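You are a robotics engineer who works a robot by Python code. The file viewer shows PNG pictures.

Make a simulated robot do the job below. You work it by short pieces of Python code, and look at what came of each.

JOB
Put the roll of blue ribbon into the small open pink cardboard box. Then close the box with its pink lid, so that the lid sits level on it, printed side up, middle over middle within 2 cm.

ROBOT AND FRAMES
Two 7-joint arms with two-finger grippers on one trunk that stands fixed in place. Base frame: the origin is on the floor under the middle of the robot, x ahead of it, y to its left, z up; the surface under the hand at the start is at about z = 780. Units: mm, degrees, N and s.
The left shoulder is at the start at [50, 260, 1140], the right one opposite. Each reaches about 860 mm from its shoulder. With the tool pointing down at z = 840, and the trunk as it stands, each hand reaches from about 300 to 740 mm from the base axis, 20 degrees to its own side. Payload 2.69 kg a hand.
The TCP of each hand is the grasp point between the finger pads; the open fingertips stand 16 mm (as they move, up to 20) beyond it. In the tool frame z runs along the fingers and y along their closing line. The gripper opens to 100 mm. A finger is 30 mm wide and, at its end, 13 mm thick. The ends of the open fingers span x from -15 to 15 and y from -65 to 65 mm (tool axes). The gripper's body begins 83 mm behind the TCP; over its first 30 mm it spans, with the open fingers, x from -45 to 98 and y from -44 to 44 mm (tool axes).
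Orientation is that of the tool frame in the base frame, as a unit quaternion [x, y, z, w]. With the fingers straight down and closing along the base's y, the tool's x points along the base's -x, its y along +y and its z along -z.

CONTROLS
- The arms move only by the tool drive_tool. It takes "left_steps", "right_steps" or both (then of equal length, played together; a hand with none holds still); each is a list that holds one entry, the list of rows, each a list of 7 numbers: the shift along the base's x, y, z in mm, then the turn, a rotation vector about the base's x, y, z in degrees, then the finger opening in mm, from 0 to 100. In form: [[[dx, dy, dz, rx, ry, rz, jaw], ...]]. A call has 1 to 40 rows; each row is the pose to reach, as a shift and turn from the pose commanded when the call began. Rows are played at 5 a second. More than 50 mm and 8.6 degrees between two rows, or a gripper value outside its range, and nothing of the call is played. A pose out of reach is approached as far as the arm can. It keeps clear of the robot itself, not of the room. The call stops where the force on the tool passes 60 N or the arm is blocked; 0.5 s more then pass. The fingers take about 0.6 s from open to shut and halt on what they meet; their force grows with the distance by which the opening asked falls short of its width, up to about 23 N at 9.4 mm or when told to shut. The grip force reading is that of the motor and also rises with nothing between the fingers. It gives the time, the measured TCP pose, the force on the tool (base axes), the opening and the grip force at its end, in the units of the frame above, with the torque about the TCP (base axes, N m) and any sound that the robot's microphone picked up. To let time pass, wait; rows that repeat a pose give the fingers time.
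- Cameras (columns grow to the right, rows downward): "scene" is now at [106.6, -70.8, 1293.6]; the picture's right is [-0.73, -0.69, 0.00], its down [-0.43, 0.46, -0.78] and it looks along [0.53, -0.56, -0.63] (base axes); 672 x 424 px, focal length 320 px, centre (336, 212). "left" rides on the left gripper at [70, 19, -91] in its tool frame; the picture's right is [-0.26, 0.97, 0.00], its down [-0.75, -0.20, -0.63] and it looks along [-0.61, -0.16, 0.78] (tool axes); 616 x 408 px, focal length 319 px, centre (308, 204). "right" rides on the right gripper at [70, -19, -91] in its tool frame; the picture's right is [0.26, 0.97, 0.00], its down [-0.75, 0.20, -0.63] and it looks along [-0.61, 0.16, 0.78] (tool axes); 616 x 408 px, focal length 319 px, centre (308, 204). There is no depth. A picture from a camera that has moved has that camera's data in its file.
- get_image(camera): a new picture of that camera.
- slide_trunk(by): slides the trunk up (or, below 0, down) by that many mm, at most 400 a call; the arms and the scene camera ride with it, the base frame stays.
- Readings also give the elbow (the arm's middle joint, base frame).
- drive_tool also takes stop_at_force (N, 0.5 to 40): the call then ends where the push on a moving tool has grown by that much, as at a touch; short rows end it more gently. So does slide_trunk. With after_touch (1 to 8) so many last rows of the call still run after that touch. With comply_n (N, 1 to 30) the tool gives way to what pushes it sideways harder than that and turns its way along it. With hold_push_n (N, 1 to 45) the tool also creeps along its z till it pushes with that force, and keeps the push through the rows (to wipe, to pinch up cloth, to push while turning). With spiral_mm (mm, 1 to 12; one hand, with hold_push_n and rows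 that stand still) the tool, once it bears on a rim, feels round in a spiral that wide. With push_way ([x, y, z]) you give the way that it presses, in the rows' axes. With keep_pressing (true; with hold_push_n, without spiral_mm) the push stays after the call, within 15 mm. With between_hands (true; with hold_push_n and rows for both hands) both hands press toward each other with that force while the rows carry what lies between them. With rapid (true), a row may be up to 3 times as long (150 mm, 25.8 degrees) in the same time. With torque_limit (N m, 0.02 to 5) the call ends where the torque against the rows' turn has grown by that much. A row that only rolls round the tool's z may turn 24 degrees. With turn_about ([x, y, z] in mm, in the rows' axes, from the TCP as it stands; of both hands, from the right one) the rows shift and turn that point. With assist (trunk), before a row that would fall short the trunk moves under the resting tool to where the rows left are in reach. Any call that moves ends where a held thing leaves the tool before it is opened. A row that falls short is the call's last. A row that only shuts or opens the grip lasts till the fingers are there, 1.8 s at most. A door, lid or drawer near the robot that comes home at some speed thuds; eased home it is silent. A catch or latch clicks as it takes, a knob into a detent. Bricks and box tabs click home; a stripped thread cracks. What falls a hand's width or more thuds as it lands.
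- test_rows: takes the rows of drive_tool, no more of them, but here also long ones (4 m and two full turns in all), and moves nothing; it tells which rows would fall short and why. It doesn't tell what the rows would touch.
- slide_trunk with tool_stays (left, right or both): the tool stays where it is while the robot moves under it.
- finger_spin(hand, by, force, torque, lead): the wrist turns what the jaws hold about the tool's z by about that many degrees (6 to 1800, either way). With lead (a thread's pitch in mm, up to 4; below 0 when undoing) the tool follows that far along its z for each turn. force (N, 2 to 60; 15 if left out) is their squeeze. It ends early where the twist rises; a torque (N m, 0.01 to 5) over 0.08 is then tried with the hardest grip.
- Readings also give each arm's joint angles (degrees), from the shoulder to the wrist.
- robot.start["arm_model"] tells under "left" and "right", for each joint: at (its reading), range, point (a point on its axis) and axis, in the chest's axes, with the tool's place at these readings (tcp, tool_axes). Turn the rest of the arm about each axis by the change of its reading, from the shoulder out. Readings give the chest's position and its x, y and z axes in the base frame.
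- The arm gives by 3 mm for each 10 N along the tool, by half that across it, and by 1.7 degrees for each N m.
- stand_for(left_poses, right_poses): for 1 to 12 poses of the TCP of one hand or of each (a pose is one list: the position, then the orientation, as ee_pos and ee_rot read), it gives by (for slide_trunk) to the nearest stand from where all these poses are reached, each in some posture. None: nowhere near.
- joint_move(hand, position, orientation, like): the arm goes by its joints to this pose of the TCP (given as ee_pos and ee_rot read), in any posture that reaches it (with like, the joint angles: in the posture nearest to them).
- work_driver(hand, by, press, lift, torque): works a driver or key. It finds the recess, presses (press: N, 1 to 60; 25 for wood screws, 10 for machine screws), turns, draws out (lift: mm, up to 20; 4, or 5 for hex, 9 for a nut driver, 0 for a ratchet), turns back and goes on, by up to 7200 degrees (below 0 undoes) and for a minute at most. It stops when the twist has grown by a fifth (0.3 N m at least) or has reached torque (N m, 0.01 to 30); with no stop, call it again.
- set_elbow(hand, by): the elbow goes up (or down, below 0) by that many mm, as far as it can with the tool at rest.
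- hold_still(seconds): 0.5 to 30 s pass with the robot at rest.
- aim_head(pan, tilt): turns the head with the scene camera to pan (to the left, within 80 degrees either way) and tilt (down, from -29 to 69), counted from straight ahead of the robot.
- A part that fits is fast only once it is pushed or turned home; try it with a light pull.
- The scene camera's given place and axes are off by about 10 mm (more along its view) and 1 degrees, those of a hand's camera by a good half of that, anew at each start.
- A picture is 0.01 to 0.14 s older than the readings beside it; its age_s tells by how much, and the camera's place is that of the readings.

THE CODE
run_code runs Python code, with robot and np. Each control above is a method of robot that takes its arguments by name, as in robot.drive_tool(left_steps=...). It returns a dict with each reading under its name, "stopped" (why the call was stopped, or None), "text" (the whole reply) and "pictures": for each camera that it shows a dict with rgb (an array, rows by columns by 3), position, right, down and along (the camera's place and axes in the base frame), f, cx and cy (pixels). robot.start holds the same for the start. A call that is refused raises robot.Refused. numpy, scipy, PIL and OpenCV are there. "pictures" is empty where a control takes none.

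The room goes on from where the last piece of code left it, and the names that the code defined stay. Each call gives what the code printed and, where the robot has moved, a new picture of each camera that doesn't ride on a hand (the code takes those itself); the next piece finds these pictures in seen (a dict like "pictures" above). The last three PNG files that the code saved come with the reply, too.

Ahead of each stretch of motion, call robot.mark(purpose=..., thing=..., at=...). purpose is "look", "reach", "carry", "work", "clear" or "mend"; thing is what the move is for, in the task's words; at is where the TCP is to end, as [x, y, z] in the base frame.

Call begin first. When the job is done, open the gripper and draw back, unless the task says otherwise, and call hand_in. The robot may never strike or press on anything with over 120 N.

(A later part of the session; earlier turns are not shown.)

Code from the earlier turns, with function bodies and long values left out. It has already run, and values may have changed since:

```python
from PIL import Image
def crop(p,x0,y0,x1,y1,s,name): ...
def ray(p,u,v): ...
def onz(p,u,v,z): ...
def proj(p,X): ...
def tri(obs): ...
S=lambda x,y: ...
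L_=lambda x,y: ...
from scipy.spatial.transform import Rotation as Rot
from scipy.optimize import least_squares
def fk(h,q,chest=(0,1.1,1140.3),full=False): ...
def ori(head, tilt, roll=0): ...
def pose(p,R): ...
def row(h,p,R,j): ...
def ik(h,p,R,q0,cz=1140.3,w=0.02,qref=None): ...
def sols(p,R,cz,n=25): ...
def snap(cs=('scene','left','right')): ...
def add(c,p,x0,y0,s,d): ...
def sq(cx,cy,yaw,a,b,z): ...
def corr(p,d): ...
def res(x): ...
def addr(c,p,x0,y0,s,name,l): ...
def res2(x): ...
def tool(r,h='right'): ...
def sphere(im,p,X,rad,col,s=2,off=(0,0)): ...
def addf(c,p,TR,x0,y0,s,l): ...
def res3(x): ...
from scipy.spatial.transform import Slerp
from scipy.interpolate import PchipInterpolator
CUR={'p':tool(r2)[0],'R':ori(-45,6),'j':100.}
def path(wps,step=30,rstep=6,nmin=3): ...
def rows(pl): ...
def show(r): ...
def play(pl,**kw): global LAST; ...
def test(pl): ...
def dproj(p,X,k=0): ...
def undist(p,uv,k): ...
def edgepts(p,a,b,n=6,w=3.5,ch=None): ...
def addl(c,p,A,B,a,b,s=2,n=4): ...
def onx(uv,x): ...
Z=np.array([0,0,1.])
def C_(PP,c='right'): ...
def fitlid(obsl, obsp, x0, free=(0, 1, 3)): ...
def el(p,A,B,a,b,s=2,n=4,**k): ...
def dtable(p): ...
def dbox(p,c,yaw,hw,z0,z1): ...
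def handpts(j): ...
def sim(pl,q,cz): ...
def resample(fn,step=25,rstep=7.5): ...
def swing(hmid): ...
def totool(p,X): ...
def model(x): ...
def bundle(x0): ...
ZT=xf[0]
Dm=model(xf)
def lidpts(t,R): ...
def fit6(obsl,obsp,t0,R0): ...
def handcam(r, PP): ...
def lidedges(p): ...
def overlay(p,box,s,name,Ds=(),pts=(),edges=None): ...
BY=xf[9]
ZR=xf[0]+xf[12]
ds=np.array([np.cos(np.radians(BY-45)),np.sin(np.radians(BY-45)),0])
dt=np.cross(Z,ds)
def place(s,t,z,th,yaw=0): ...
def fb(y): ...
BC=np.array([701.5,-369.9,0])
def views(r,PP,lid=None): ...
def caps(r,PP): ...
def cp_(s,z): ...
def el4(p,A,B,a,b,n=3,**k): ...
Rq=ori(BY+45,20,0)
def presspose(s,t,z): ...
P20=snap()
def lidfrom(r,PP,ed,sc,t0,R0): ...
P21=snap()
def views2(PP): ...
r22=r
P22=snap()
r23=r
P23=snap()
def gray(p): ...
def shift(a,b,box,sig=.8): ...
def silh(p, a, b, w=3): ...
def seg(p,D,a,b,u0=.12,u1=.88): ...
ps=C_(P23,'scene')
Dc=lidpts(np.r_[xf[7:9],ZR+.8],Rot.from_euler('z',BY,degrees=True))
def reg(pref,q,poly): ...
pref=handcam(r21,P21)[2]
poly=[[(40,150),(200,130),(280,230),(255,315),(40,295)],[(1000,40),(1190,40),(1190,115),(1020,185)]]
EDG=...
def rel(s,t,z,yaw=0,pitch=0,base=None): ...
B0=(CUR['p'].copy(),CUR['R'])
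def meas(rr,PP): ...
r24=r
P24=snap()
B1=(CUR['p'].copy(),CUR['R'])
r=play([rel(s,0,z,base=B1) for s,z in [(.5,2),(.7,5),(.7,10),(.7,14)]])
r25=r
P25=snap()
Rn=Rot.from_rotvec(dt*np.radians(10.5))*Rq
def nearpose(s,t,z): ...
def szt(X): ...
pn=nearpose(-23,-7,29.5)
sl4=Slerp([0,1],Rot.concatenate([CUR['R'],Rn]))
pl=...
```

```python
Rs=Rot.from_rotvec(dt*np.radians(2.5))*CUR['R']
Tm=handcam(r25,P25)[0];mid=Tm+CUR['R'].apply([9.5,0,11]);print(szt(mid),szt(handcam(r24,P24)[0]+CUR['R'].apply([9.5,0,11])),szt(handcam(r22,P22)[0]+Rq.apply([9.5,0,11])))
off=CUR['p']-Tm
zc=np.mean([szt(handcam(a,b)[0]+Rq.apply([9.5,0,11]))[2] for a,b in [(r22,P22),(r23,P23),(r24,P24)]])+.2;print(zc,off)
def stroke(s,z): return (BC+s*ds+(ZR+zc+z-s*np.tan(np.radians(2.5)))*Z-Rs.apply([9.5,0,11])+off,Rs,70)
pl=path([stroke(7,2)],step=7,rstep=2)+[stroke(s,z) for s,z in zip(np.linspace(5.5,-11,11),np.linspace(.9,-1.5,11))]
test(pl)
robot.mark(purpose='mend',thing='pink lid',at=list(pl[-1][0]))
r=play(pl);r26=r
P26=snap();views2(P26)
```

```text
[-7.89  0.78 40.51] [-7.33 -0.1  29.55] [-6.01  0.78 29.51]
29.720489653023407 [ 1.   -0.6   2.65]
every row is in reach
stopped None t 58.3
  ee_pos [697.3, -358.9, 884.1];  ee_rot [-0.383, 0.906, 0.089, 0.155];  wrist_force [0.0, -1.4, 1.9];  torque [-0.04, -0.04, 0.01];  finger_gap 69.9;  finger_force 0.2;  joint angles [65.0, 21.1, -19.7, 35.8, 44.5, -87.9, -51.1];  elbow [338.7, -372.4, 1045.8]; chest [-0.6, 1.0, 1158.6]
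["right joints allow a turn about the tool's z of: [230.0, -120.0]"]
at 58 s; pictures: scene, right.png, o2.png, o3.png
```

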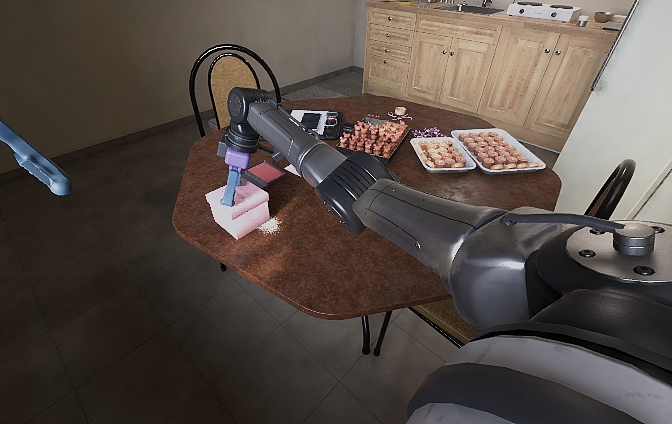

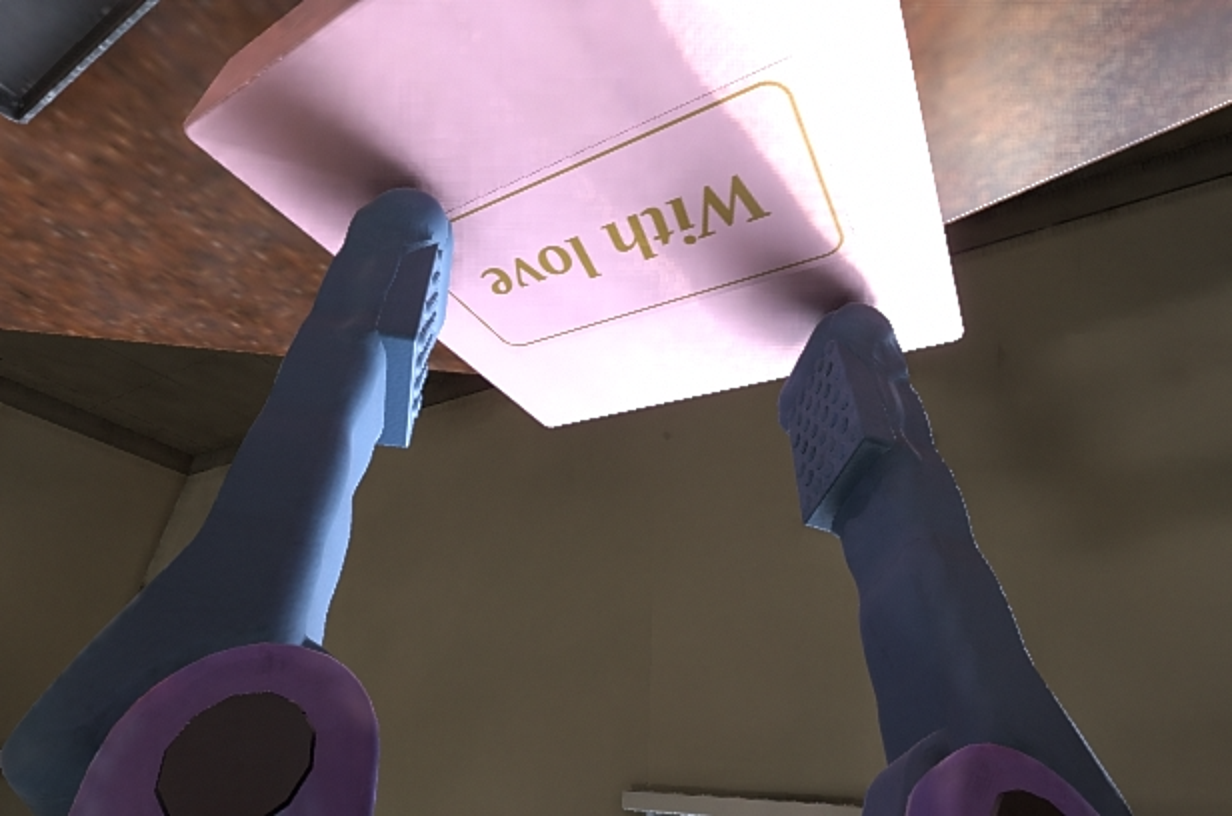

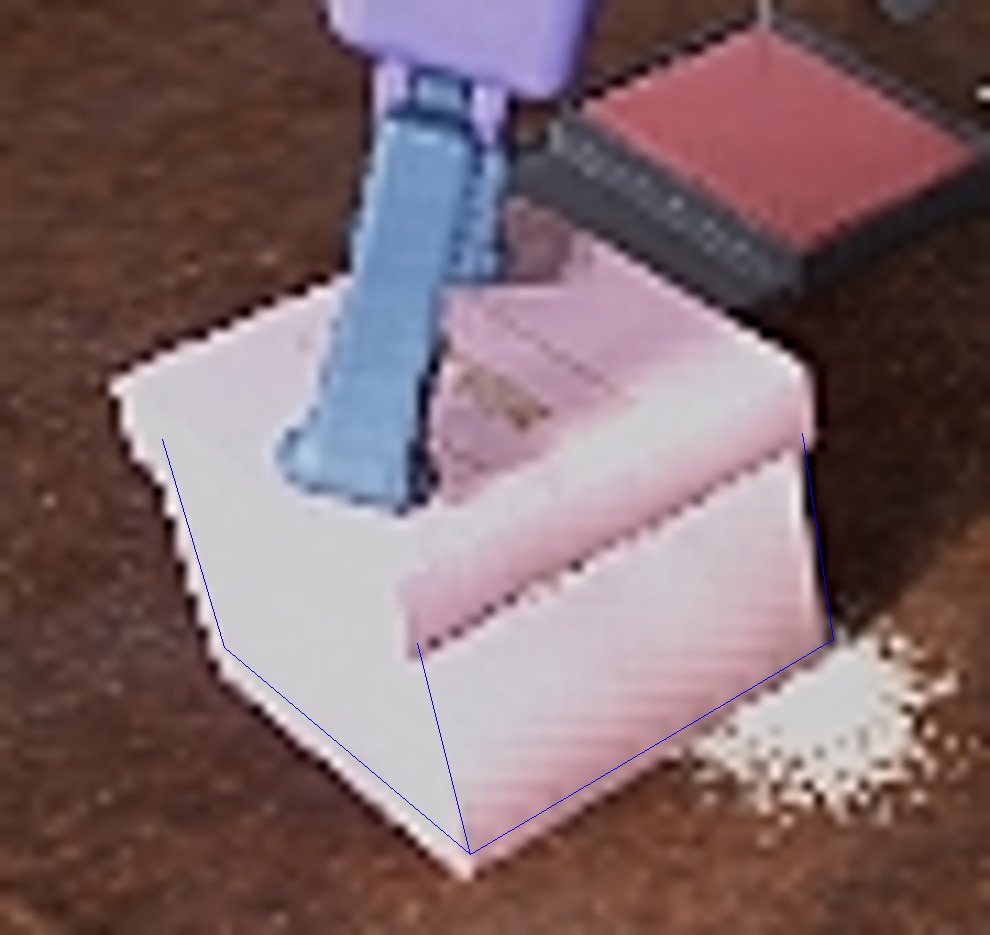

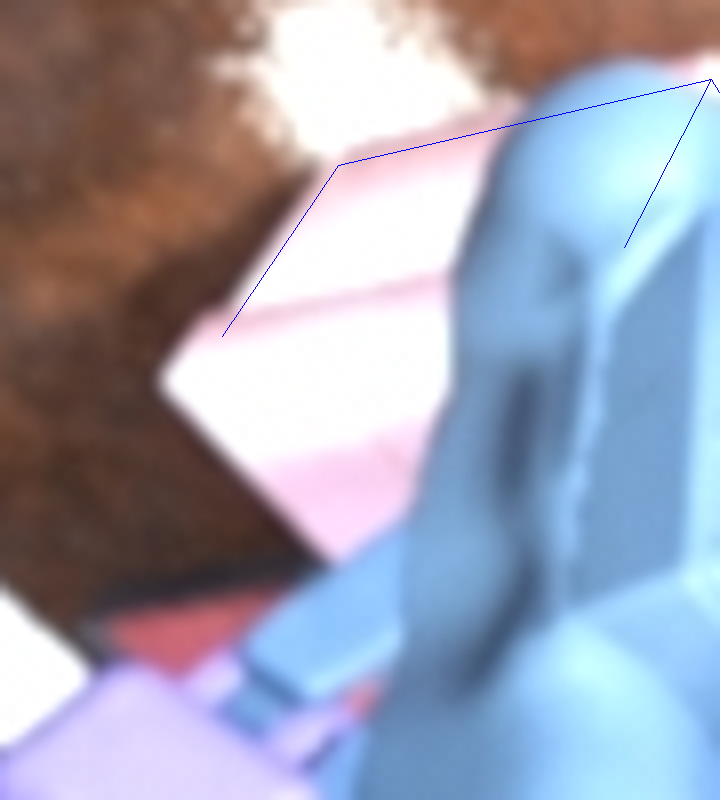

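```python
meas(r26,P26)
def boxpts(s,t,yaw):
    c=BC+s*ds+t*dt;D={}
    for n,v in zip('EFGH',sq(c[0],c[1],BY+yaw,99.9,99.9,ZR)):D[n]=v
    for n,v in zip('efgh',sq(c[0],c[1],BY+yaw,99.9,99.9,ZT)):D[n]=v
    return D
def scenefit(PP,s0,pitch):
    sh=shift(P23['scene'],PP['scene'],(175,245,330,325));out=[]
    def lp(y): return lidpts(BC+y[0]*ds+y[1]*dt+(ZR+.8)*Z,Rot.from_rotvec(np.radians(dt*pitch))*Rot.from_euler('z',BY+y[2],degrees=True))
    for fn,eds in [(lambda y:boxpts(*y),[('Ff',(.25,.8)),('Hh',(.25,.88)),('gh',(.12,.88)),('fg',(.5,.9))]),(lp,[('Bb',(.2,.8)),('Dd',(.2,.8)),('AB',(.3,.9)),('AD',(.55,.92))])]:
        y=np.array([s0,0,0.])
        for it in range(2):
            D=fn(y);O=[]
            for n,uu in eds:
                a,b=seg(ps,D,n[0],n[1],*uu);o=silh(PP['scene'],a+sh,b+sh);t=(b-a)/np.linalg.norm(b-a);nn=np.array([-t[1],t[0]]);O+=[(n,a+nn*o[0]),(n,b+nn*o[1])]
            def f(y):
                D=fn(y);r=[]
                for n,uv in O:
                    o,d=ray(ps,*uv);m=np.cross(D[n[0]]-o,D[n[1]]-o);r.append(320*(m@d)/np.linalg.norm(m))
                return r
            y=least_squares(f,y).x
        out.append(y)
    print('box',out[0],'lid',out[1],'rel',out[1]-out[0]);return out
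for PP,s0,pt in [(P20,0,12),(P21,0,5.6),(P22,0,.25),(P23,0,.25),(P24,0,.25),(P25,0,11.5),(P26,-6,2.7)]: scenefit(PP,s0,pt)
```

```text
[-0.52 -0.63  0.01  0.14 -0.14  0.03] s,t,z,pitch,roll,yaw [-4.51 -0.81  0.58  2.8  -0.01  0.33] 0.8450616295566485
box Ff[0.82 0.83] Hh[1.33 1.29] gh[-1.97 -1.92] fg[-0.88 -0.81]
lid Bb[0.79 0.83] Dd[0.82 0.91] AB[1.42 0.67] AD[-0.76 -0.41]
box [-2.25  0.25 -0.7 ] lid [ 0.39  1.11 -1.42] rel [ 2.64  0.86 -0.72]
box [-2.23  0.3  -0.69] lid [ 1.12  1.32 -1.12] rel [ 3.35  1.02 -0.43]
box [-2.41  0.16 -0.73] lid [-0.11  1.04 -1.02] rel [ 2.31  0.88 -0.29]
box [-2.12  0.34 -0.63] lid [-0.37  1.05 -1.11] rel [ 1.75  0.7  -0.48]
box [-2.5   0.26 -0.34] lid [-0.64  0.9  -0.75] rel [ 1.87  0.64 -0.41]
box [-2.48  0.28 -0.18] lid [-0.18  1.02 -0.63] rel [ 2.29  0.74 -0.45]
box [-7.46  0.84 -0.1 ] lid [-4.07  1.39  0.06] rel [3.39 0.55 0.16]
at 58 s; pictures: none, as the robot has not moved
```

```python
BC0=BC.copy()
LC=BC-4.3*ds-0.2*dt   # lid's middle now
Rv=ori(BY-45+.6,27,0)
def vp(s,z,t=0): return LC+s*ds+t*dt+(ZR+z)*Z-Rv.apply([8,0,13])+off*[1,1,.5]
p0=CUR['p'].copy();sl5=Slerp([0,1],Rot.concatenate([CUR['R'],Rv]))
pos=PchipInterpolator([0,.12,.5,.85,1],[p0,p0+22*Z+3*ds,vp(20,56),vp(51,32),vp(53,18)])
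rot=PchipInterpolator([0,.06,.5,.88,1],[0,0,.52,1,1])
pl=resample(lambda a:(pos(a),sl5(float(np.clip(rot(a),0,1))),70+6*min(1,2*a)),step=14,rstep=7.5)
test(pl+[(vp(52,9),Rv,76),(vp(35,14),Rv,76)])
RLt=Rot.from_rotvec(dt*np.radians(12))*Rot.from_euler('z',BY,degrees=True)
for p_,R_,j in pl:
    H=p_+R_.apply([(x,y*(j/2+7),13) for x in(-8,8) for y in(-1,1)]+[(95,y,-88) for y in(-35,0)])
    print(p_.round(),[round(dbox(RLt.inv().apply(h-LC-(ZR+.8)*Z),np.zeros(3),0,53.6,0,18.6)-9) for h in H])
```

```text
every row is in reach
[ 699. -360.  891.] [18, 4, 13, -1, 84, 81]
[ 700. -361.  902.] [29, 15, 23, 9, 94, 91]
[ 702. -363.  909.] [37, 22, 31, 17, 99, 97]
[ 704. -367.  910.] [40, 25, 34, 18, 100, 100]
[ 706. -370.  911.] [42, 27, 36, 20, 100, 101]
[ 708. -373.  912.] [44, 29, 37, 21, 101, 102]
[ 710. -376.  912.] [45, 30, 38, 23, 102, 101]
[ 712. -380.  913.] [46, 32, 38, 24, 102, 99]
[ 715. -383.  913.] [47, 34, 39, 26, 101, 95]
[ 718. -387.  911.] [47, 35, 38, 26, 97, 89]
[ 722. -391.  909.] [45, 35, 35, 26, 91, 81]
[ 726. -394.  905.] [43, 34, 32, 24, 83, 72]
[ 730. -398.  901.] [39, 33, 28, 23, 73, 61]
[ 734. -402.  896.] [35, 31, 23, 20, 61, 50]
[ 737. -405.  886.] [28, 28, 15, 15, 47, 37]
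[ 738. -406.  878.] [23, 23, 10, 10, 39, 29]
[ 738. -406.  875.] [21, 21, 8, 8, 37, 26]
at 58 s; pictures: scene
```

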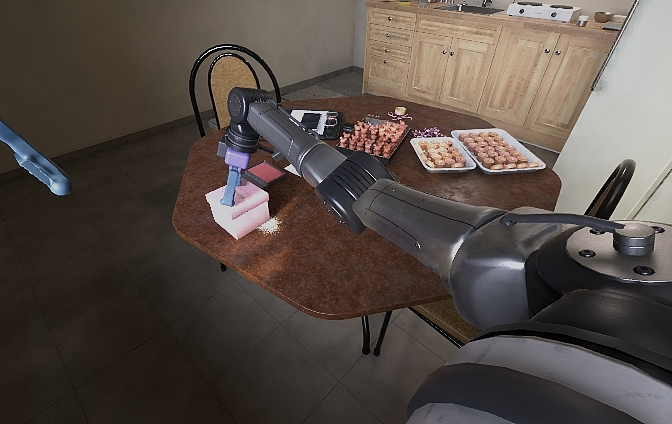

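```python
robot.mark(purpose='mend',thing='pink lid',at=list(vp(37,13)))
pl=pl[:-1]+[(vp(52.5,14),Rv,76),(vp(51.5,10),Rv,76),(vp(51,9),Rv,76)]
r=play(pl);r27=r
P27=snap()
def views2(PP):
    Image.fromarray(PP['right']['rgb']).resize((1232,816),Image.BICUBIC).save('right.png')
    crop(PP['scene'],195,160,285,245,11,'o2.png');crop(PP['left'],95,180,185,280,8,'o3.png')
views2(P27)
```

```text
stopped None t 62.2
  ee_pos [736.9, -403.6, 861.0];  ee_rot [0.363, 0.902, -0.087, 0.215];  wrist_force [-0.9, -0.2, 0.1];  torque [0.03, 0.02, 0.01];  finger_gap 75.8;  finger_force 0.1;  joint angles [64.7, 13.0, -20.1, 32.0, 5.1, -75.0, 44.8];  elbow [351.0, -327.5, 1040.2]; chest [-0.4, 1.0, 1158.6]
["right joints allow a turn about the tool's z of: [130.0, -230.0]"]
at 62 s; pictures: scene, right.png, o2.png, o3.png
```

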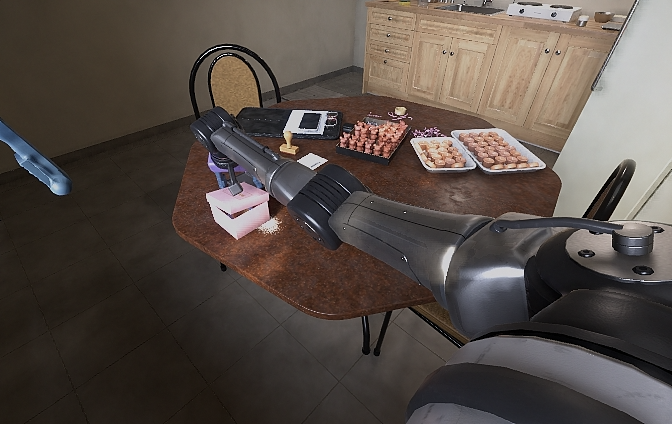

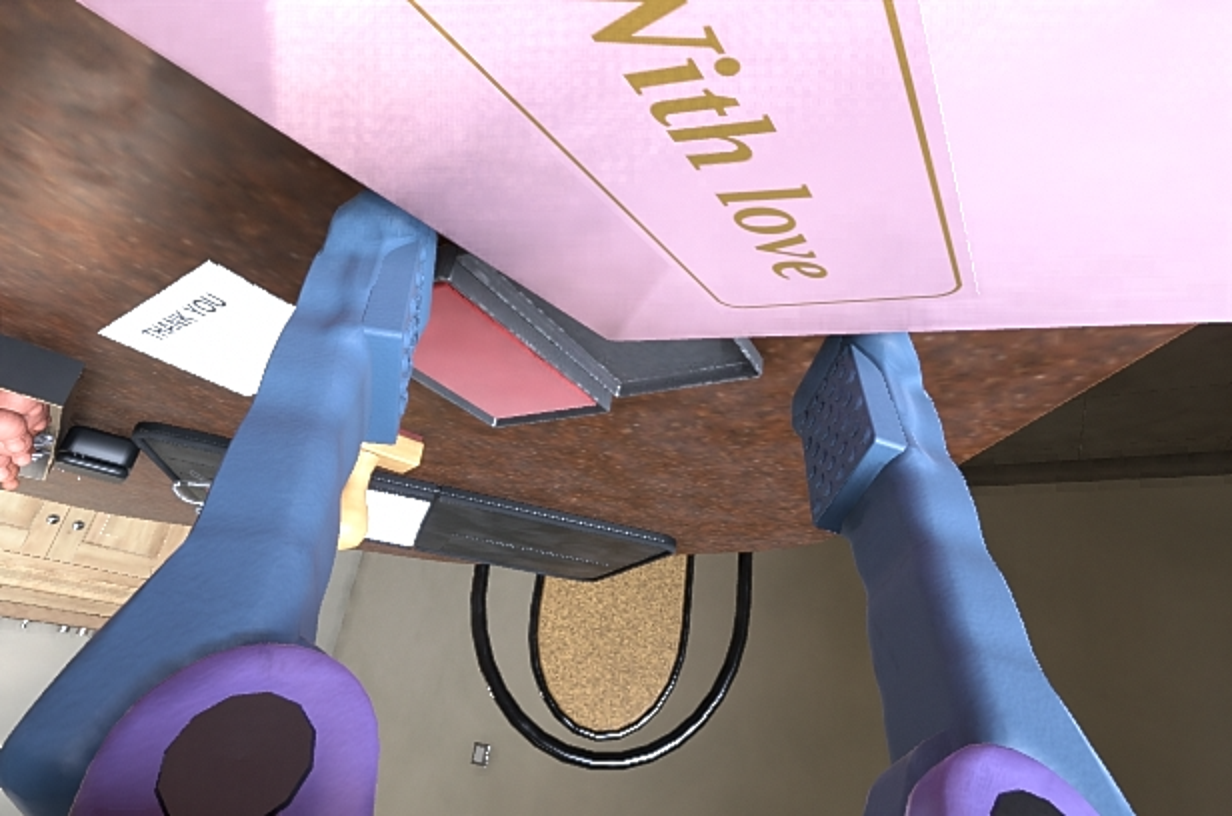

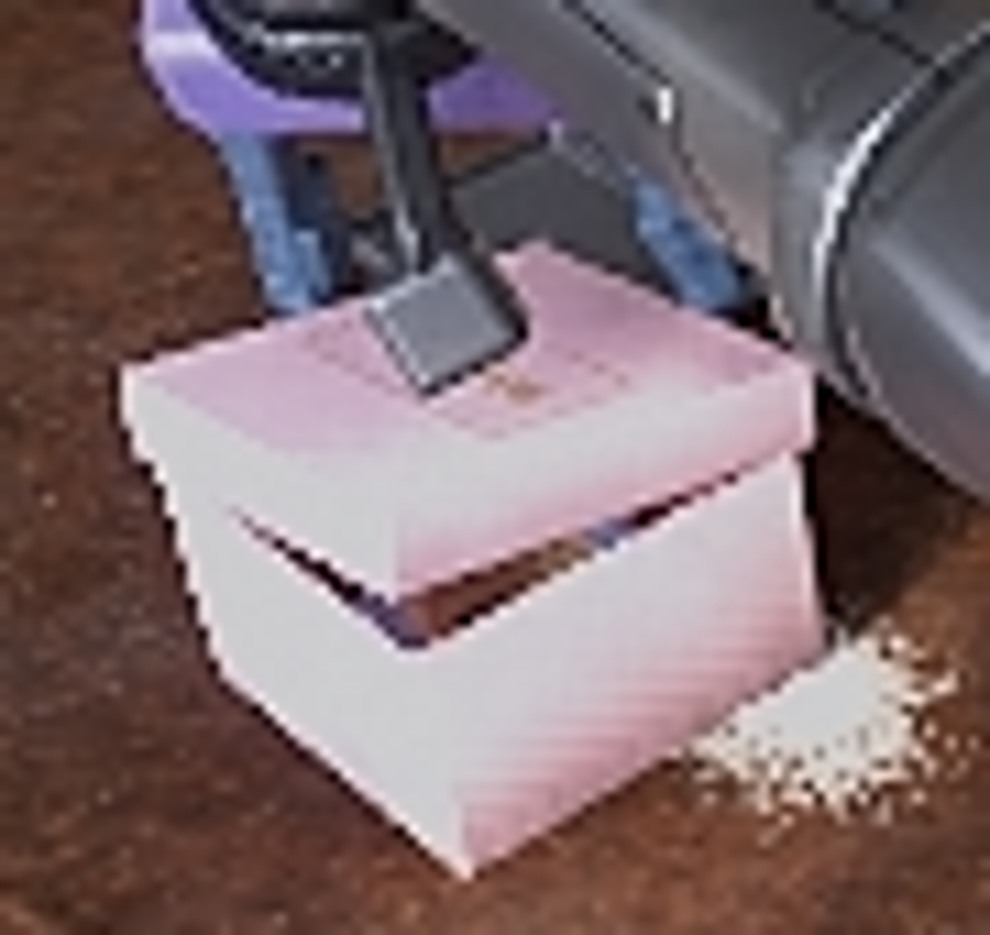

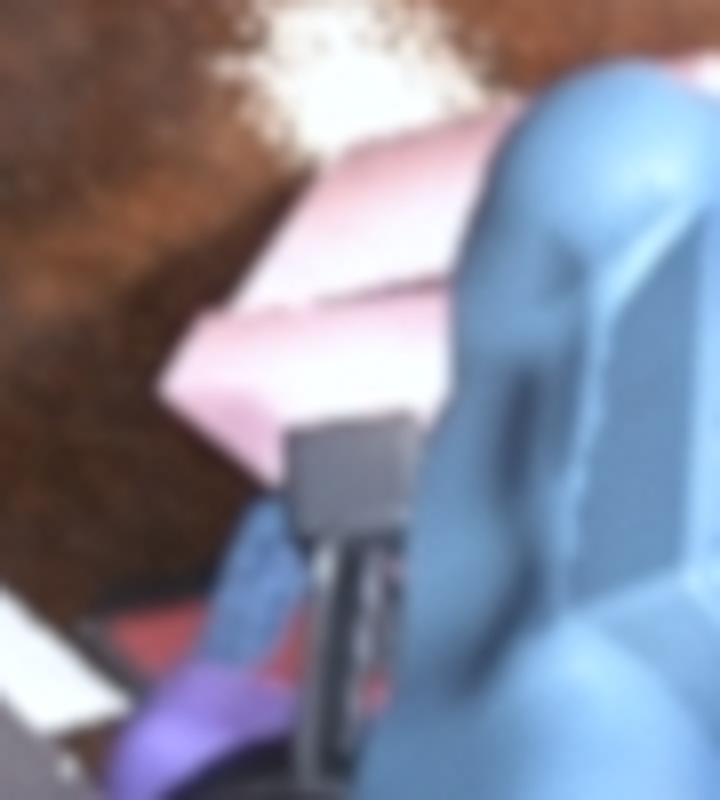

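```python
def vfit(rr,PP,ed,pitch,z=.8,sp=.3,sz=.2):
    T,R,q=handcam(rr,PP);E=[]
    for n,a,b in ed: E+=el(q,n[0],n[1],a,b,n=3)
    def mk(y): return LC+y[0]*ds+y[1]*dt+(ZR+y[2])*Z,Rot.from_rotvec(np.radians(dt*y[3]+ds*y[4]))*Rot.from_euler('z',BY+y[5],degrees=True)
    def f(y):
        D=lidpts(*mk(y));r=[(y[2]-z)/sz,y[4]/.3,(y[3]-pitch)/sp]
        for p,a,b,uv in E:
            o,d=ray(p,*uv);n=np.cross(D[a]-o,D[b]-o);r.append(p['f']*(n@d)/np.linalg.norm(n)/.5)
        return r
    s=least_squares(f,[0,0,z,pitch,0,0]);print('s,t,z,pitch,roll,yaw',s.x,np.sqrt(np.mean(s.fun**2)));t,RR=mk(s.x);g=rr['right_finger_gap']/2+7.3
    print('spheres in lid frame',[RR.inv().apply(T+R.apply([8,y,13])-t) for y in(g,-g)])
vfit(r27,P27,[('AB',(100,15),(340,171)),('AB',(470,254),(590,330)),('AD',(640,340),(810,335)),('AD',(930,331),(1210,323))],12)
```

```text
s,t,z,pitch,roll,yaw [ 1.03  0.19  0.8  12.88  0.1   0.75] 0.8767169319345143
spheres in lid frame [array([65.74, -2.53, 16.79]), array([  1.9 , -66.54,  17.34])]
at 62 s; pictures: none, as the robot has not moved
```

```python
r=play([(vp(s,z,.4),Rv,76) for s,z in [(48.5,9),(46,9),(44.5,9),(43.3,9),(42.2,9.2),(41.2,9.5)]]);r28=r
P28=snap();views2(P28)
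```

```text
stopped None t 63.6
  ee_pos [730.6, -397.2, 862.9];  ee_rot [0.363, 0.902, -0.085, 0.215];  wrist_force [-0.3, -0.4, 1.1];  torque [0.01, -0.01, -0.02];  finger_gap 75.8;  finger_force 0.4;  joint angles [62.0, 13.6, -19.9, 37.8, 5.2, -78.1, 45.6];  elbow [341.9, -329.7, 1021.3]; chest [-0.4, 1.0, 1158.6]
["right joints allow a turn about the tool's z of: [140.0, -230.0]"]
at 64 s; pictures: scene, right.png, o2.png, o3.png
```

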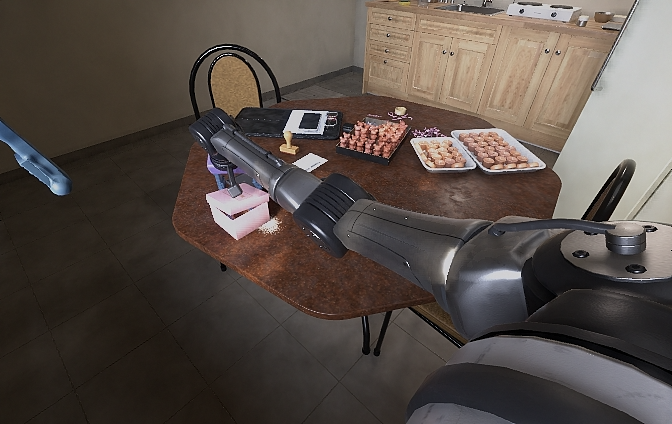

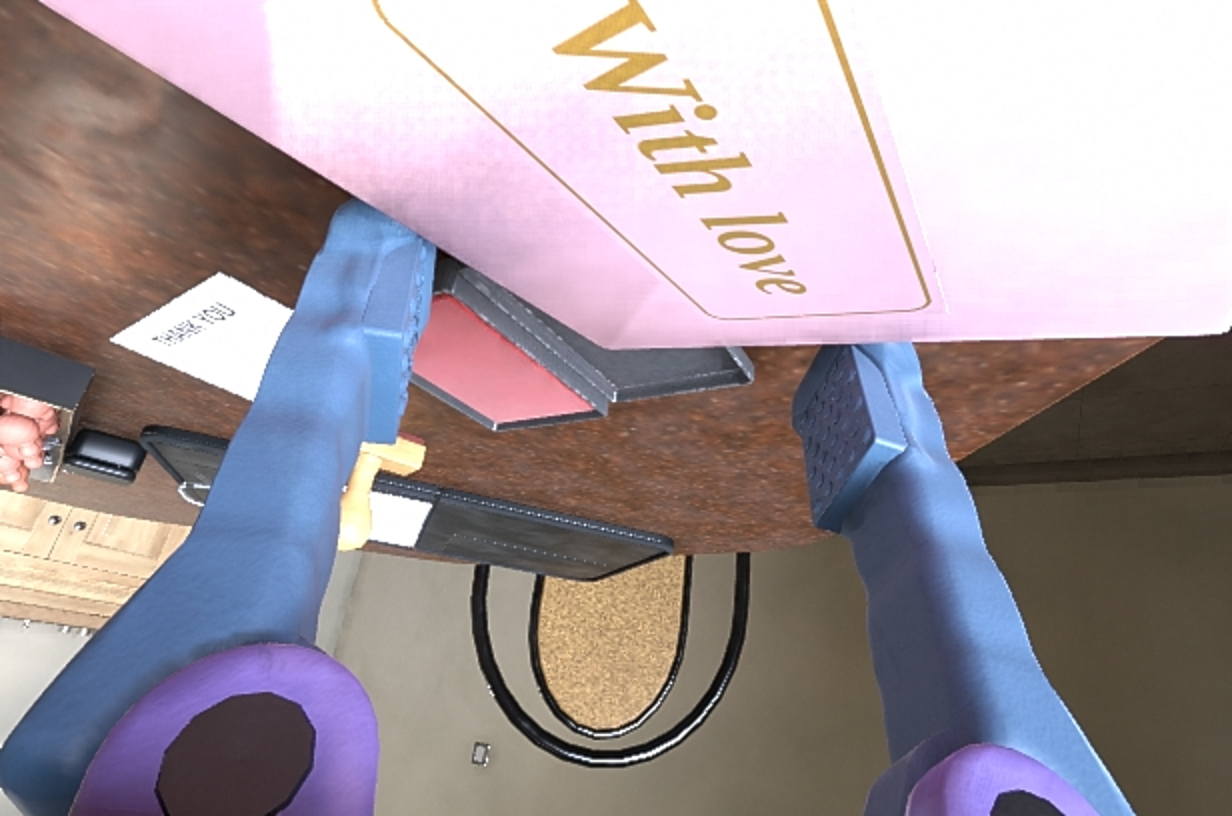

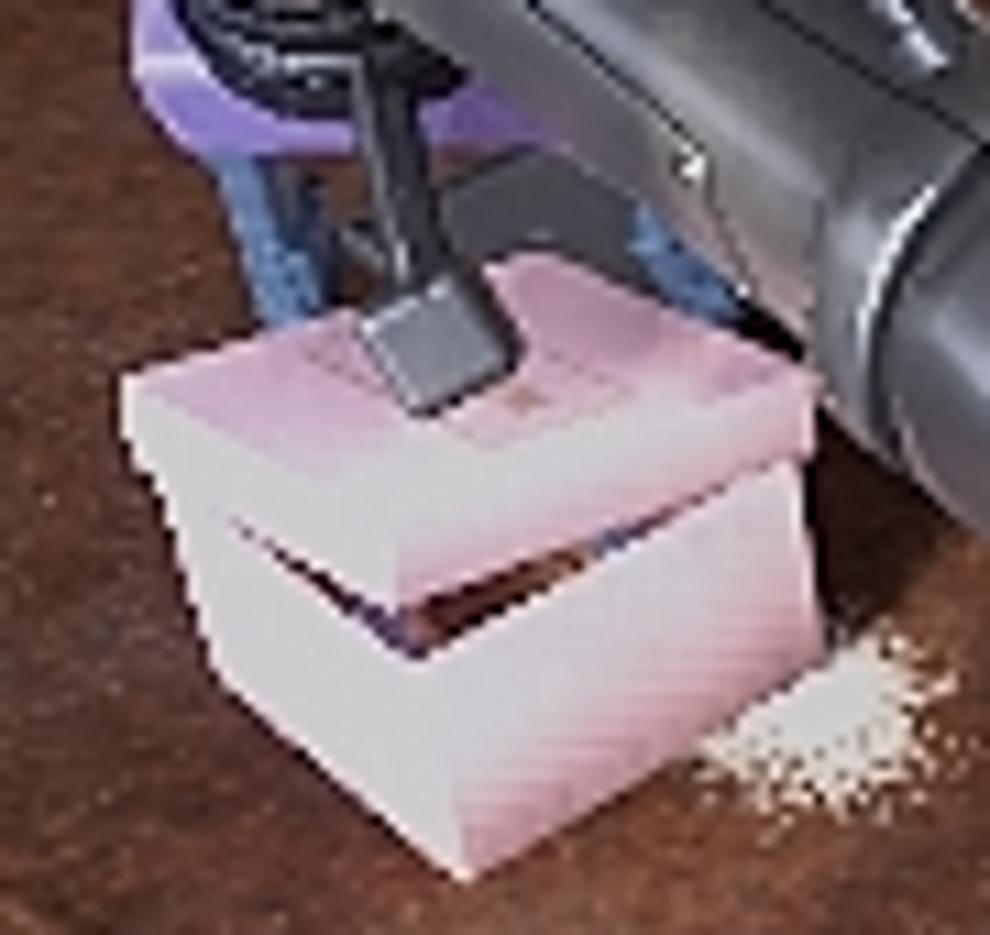

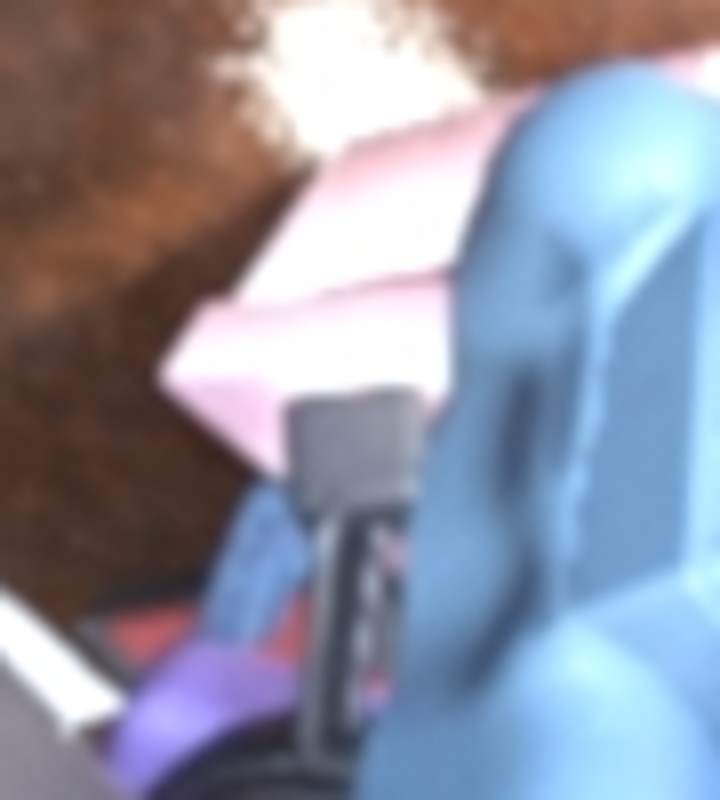

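```python
vfit(r28,P28,[('AB',(65,16),(320,178)),('AB',(470,268),(585,338)),('AD',(630,349),(800,345)),('AD',(940,340),(1190,334))],12)
def boxfit(PP,s0):
    sh=shift(P23['scene'],PP['scene'],(175,260,310,325));y=np.array([s0,0,0.])
    for it in range(3):
        D=boxpts(*y);O=[]
        for n,uu in [('Ff',(.35,.8)),('Hh',(.35,.88)),('gh',(.12,.88)),('fg',(.5,.9))]:
            a,b=seg(ps,D,n[0],n[1],*uu);o=silh(PP['scene'],a+sh,b+sh);t=(b-a)/np.linalg.norm(b-a);nn=np.array([-t[1],t[0]]);O+=[(n,a+nn*o[0]),(n,b+nn*o[1])]
        def f(y):
            D=boxpts(*y);r=[]
            for n,uv in O:
                o,d=ray(ps,*uv);m=np.cross(D[n[0]]-o,D[n[1]]-o);r.append(320*(m@d)/np.linalg.norm(m))
            return r
        y=least_squares(f,y).x
    print('box',y+[2.25,-.25,.5]);return y+[2.25,-.25,.5]
for PP in (P26,P27,P28): boxfit(PP,-8)
```

```text
s,t,z,pitch,roll,yaw [-2.16  0.94  0.8  13.01  0.13  0.42] 0.9911945972765843
spheres in lid frame [array([61.18,  1.95, 16.73]), array([ -2.18, -62.53,  17.01])]
box [-5.26  0.56  0.45]
box [-5.33  0.56  0.47]
box [-7.42  0.35  0.29]
at 64 s; pictures: none, as the robot has not moved
```

```python
r=play([(vp(s,z,.4),Rv,76) for s,z in zip(np.linspace(40.3,35.7,6),np.linspace(10.6,16,6))]);r29=r
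P29=snap();views2(P29);boxfit(P29,-10)
```

```text
stopped None t 64.9
  ee_pos [725.2, -391.7, 869.6];  ee_rot [0.362, 0.903, -0.086, 0.214];  wrist_force [-0.6, -0.3, 0.5];  torque [-0.03, 0.01, 0.02];  finger_gap 75.8;  finger_force 0.0;  joint angles [60.7, 14.0, -19.8, 41.7, 5.2, -80.7, 46.0];  elbow [339.3, -334.8, 1016.7]; chest [-0.4, 1.0, 1158.6]
["right joints allow a turn about the tool's z of: [140.0, -230.0]"]
box [-10.04   0.41   0.34]
at 65 s; pictures: scene, right.png, o2.png, o3.png
```

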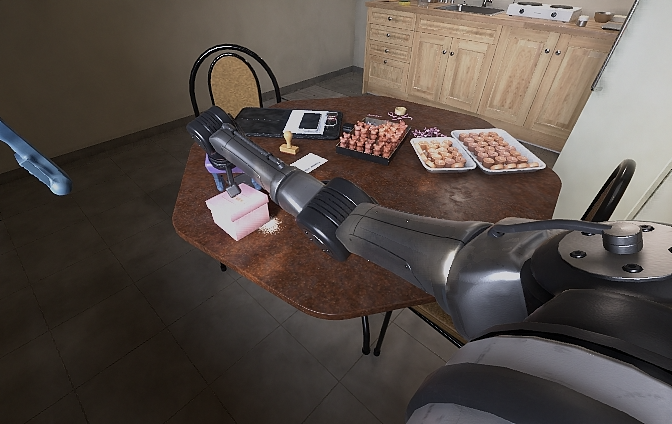

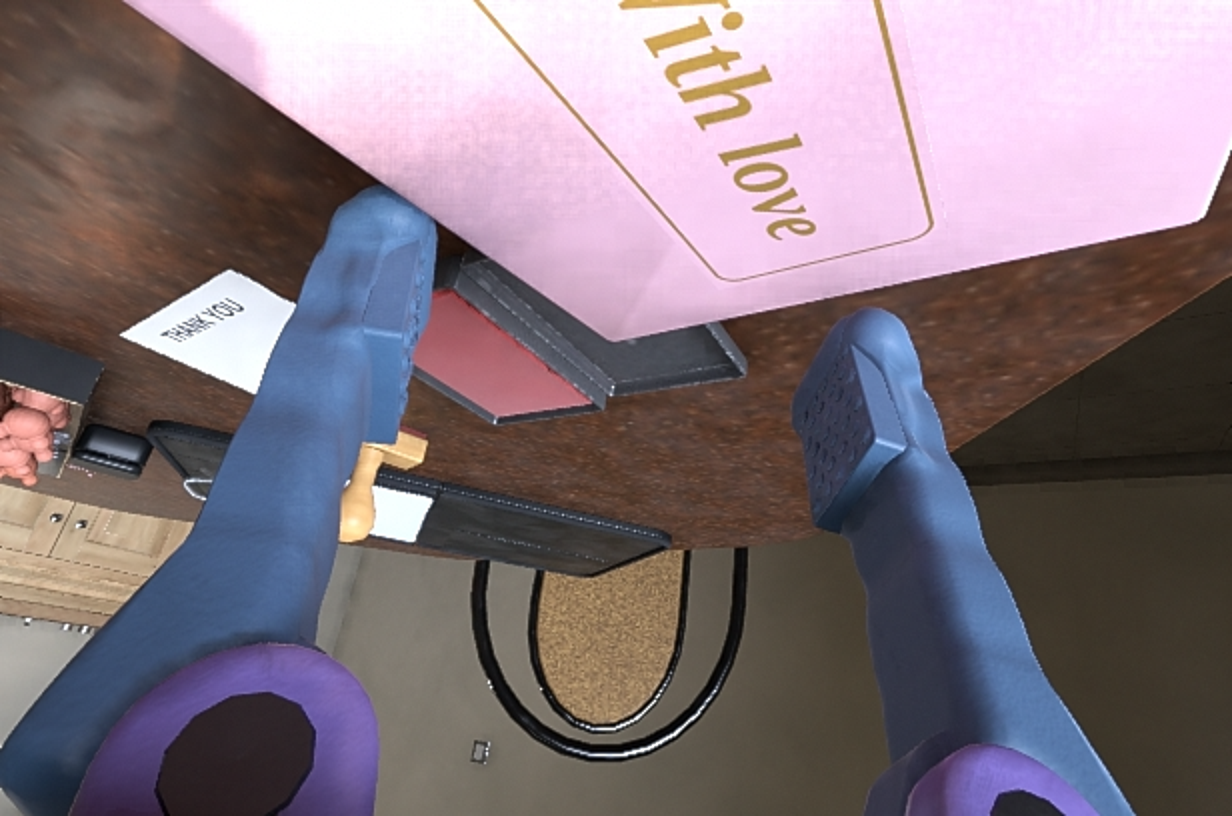

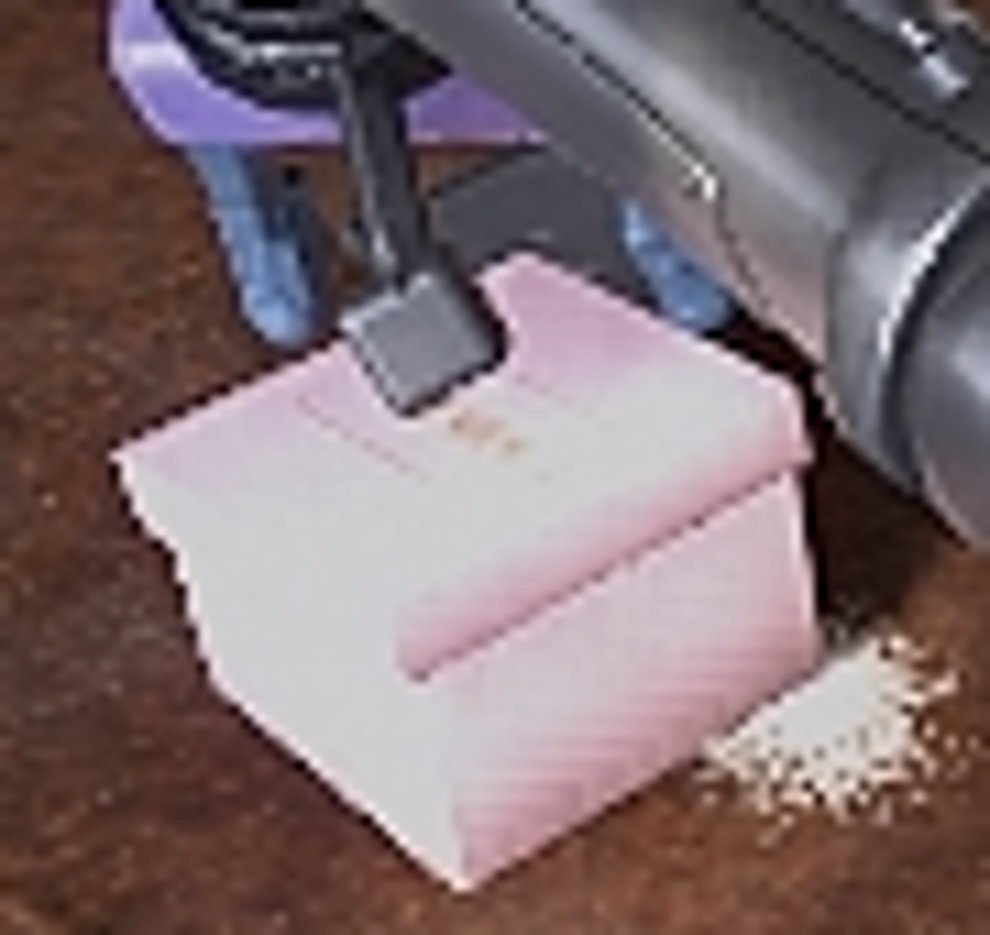

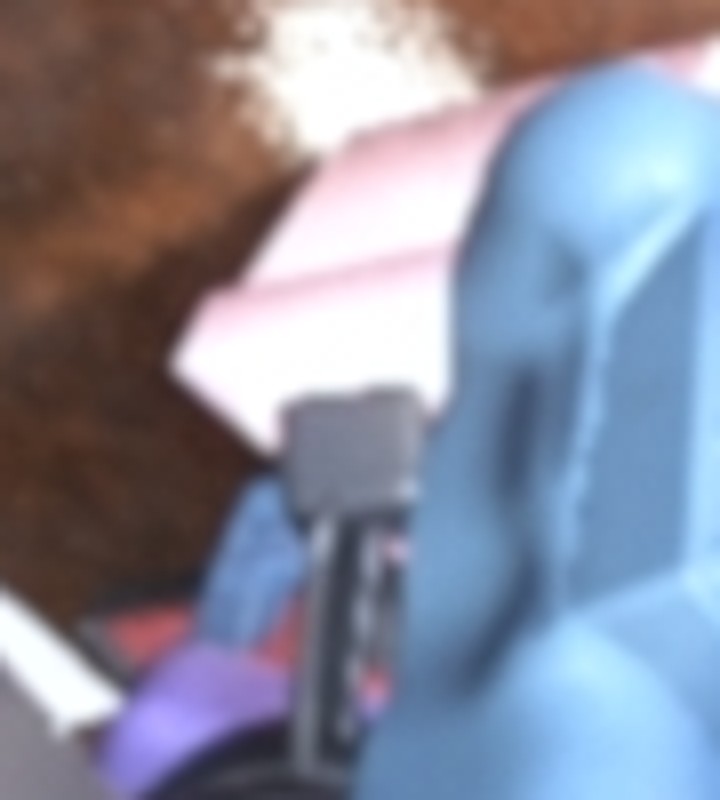

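```python
T,R,q=handcam(r29,P29);ps9=C_(P29,'scene')
BCn=BC-10*ds+.4*dt
E=el(q,'A','B',(140,15),(360,170))+el(q,'A','B',(480,255),(595,333))+el(q,'A','D',(640,337),(1180,225),n=5)+el(q,'C','D',(1210,200),(1226,165),n=2)
op=[(ps9,k,np.array([195+x/11,160+y/11])) for k,(x,y) in {'A':(527,250),'B':(798,392),'b':(812,460),'D':(108,455),'d':(137,520),'c':(415,684)}.items()]
t6,R6=fit6(E,op,BCn+(ZR-7)*Z,Rot.from_euler('y',9,degrees=True))
D=lidpts(t6,R6);print({k:(D[k]-BCn-ZR*Z).round(1) for k in 'abcdAD'})
print([T+R.apply([8,y,13])-BCn-ZR*Z for y in (45.2,-45.2)])
```

```text
lid [ 694.3  -362.22  834.01] yaw,pitch,roll [1.4  7.45 0.36] rms 0.39332742161966805 sd [0.7  0.64 0.44 0.53 0.55 0.65]
{'a': array([ 54. , -51.9, -13.4]), 'b': array([-52.3, -54.5,   0.5]), 'c': array([-54.8,  52.6,   1.2]), 'd': array([ 51.5,  55.2, -12.7]), 'A': array([ 56.4, -52. ,   5.1]), 'D': array([53.9, 55.2,  5.7])}
[array([60.93,  3.56, 14.46]), array([ -1.52, -61.8 ,  14.49])]
at 65 s; pictures: none, as the robot has not moved
```

```python
p0=CUR['p'].copy()
def fp(x,z,y=-2.5): return (p0+np.array([x-60.9,y-3.56,z-14.46]),Rv,76)
robot.mark(purpose='mend',thing='pink lid',at=list(fp(57.5,10)[0]))
r=play([fp(65,12,0),fp(66.5,6),fp(65.5,2.5),fp(63.5,1.5),fp(62,1.5),fp(61,2.5),fp(60.2,4),fp(59.4,5.6),fp(58.6,7.2),fp(57.8,8.8)]);r30=r
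P30=snap();views2(P30);bx=boxfit(P30,-12)
```

```text
stopped None t 67.3
  ee_pos [722.2, -399.4, 863.8];  ee_rot [0.362, 0.903, -0.085, 0.215];  wrist_force [0.0, -0.5, 0.3];  torque [0.01, 0.0, 0.04];  finger_gap 75.8;  finger_force 0.0;  joint angles [59.6, 14.7, -19.4, 42.6, 5.3, -80.4, 45.7];  elbow [336.4, -340.5, 1015.0]; chest [-0.4, 1.1, 1158.6]
["right joints allow a turn about the tool's z of: [140.0, -230.0]"]
box [-10.11   0.4    0.45]
at 67 s; pictures: scene, right.png, o2.png, o3.png
```

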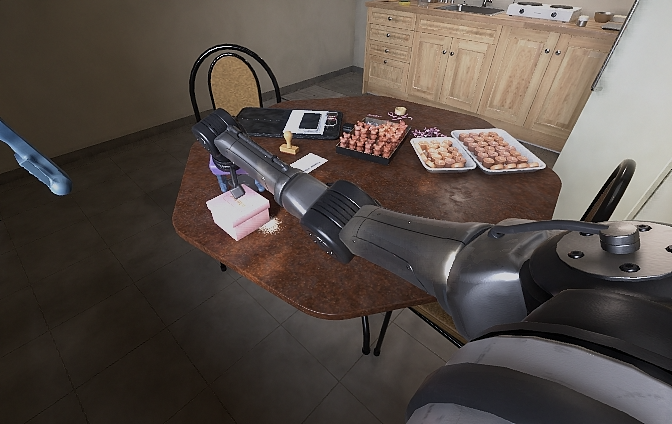

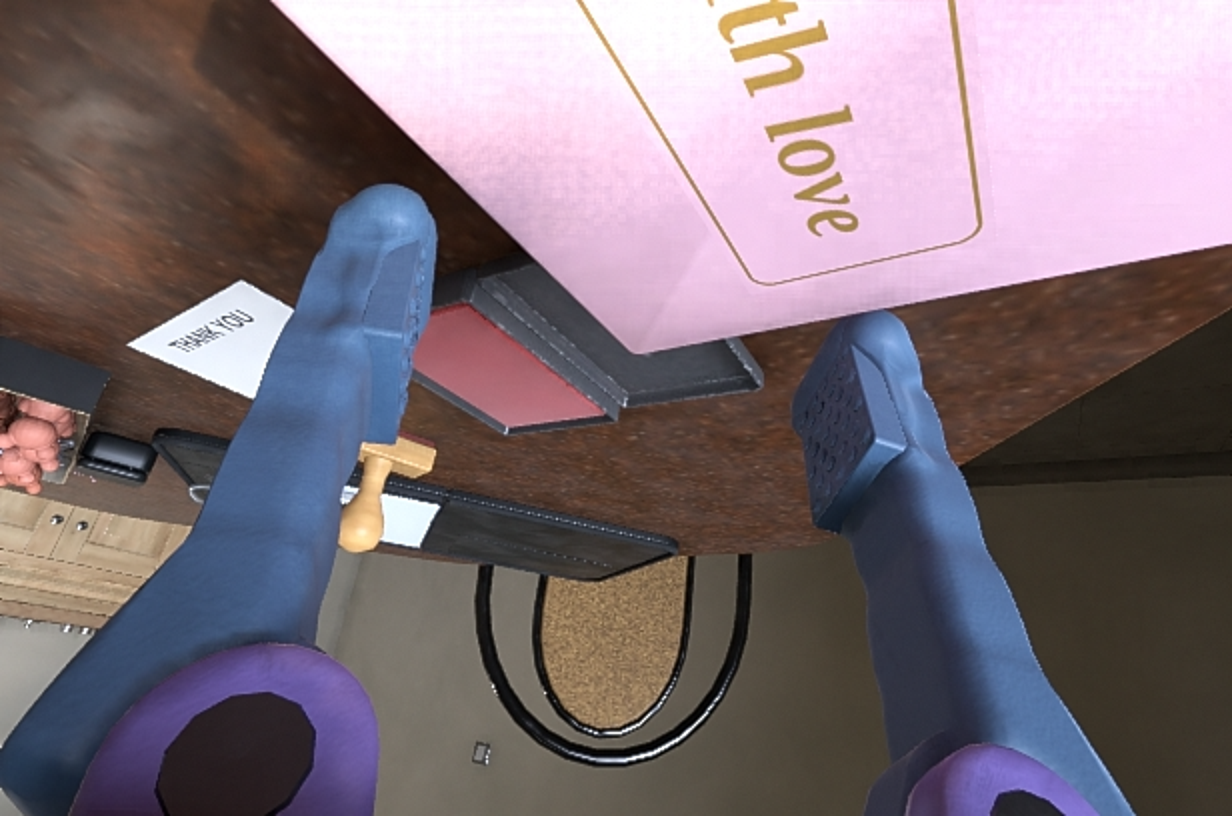

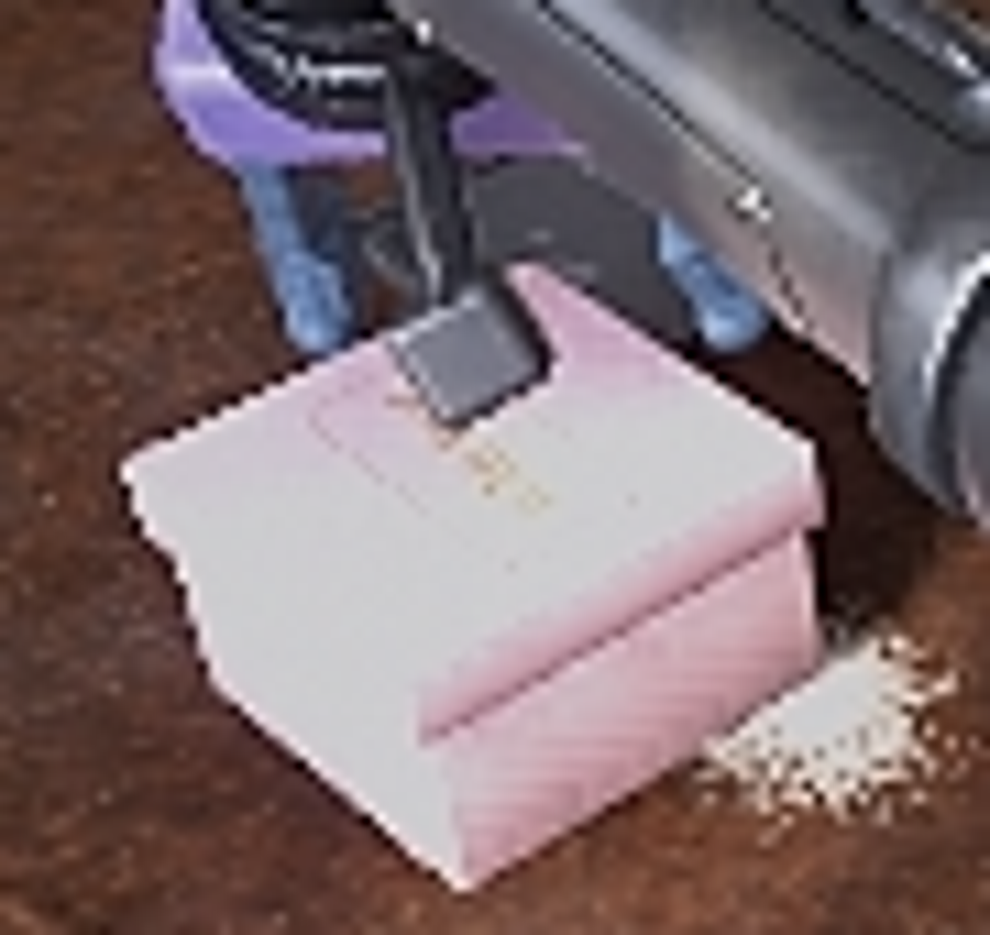

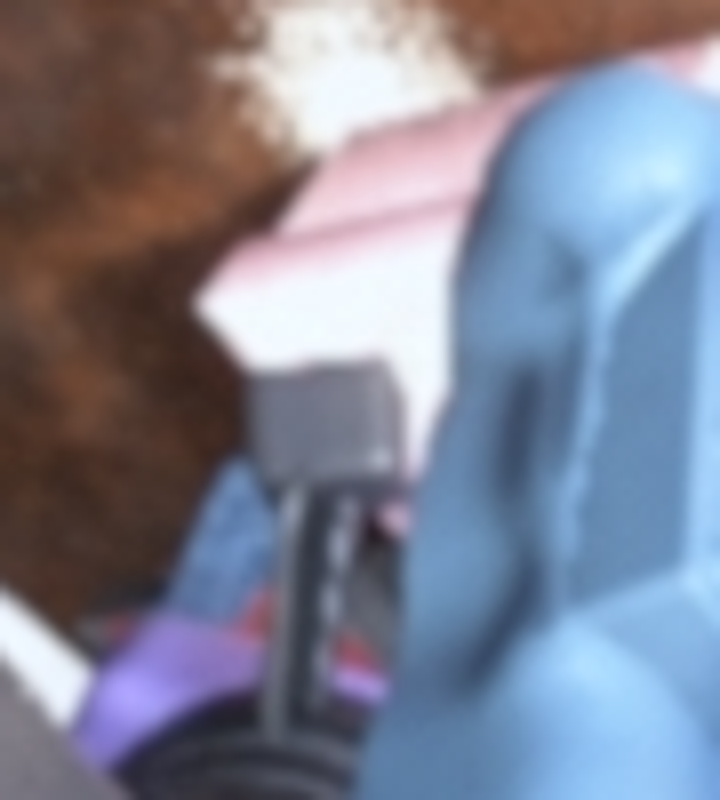

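```python
T,R,q=handcam(r30,P30);ps9=C_(P30,'scene')
E=el(q,'A','B',(290,18),(615,338),n=5)+el(q,'A','D',(660,350),(820,321))+el(q,'A','D',(920,303),(1210,249))
op=[(ps9,k,np.array([195+x/11,160+y/11])) for k,(x,y) in {'A':(530,260),'B':(816,447),'b':(824,522),'D':(116,464),'d':(138,527),'c':(426,749)}.items()]+[(C_(P30,'left'),'B',np.array([95+188/8,180+303/8]))]
t7,R7=fit6(E,op,BCn+(ZR-15)*Z,Rot.identity())
D=lidpts(t7,R7);print({k:(D[k]-BCn-ZR*Z).round(1) for k in 'abcd'})
```

```text
lid [ 690.11 -359.73  827.51] yaw,pitch,roll [ 0.92 -0.18  0.2 ] rms 0.27021139819631745 sd [2.51 1.83 1.84 0.55 0.7  0.73]
{'a': array([ 49.9, -49.9, -12.6]), 'b': array([-57.3, -51.6, -13. ]), 'c': array([-59. ,  55.6, -12.6]), 'd': array([ 48.2,  57.3, -12.3])}
at 67 s; pictures: none, as the robot has not moved
```

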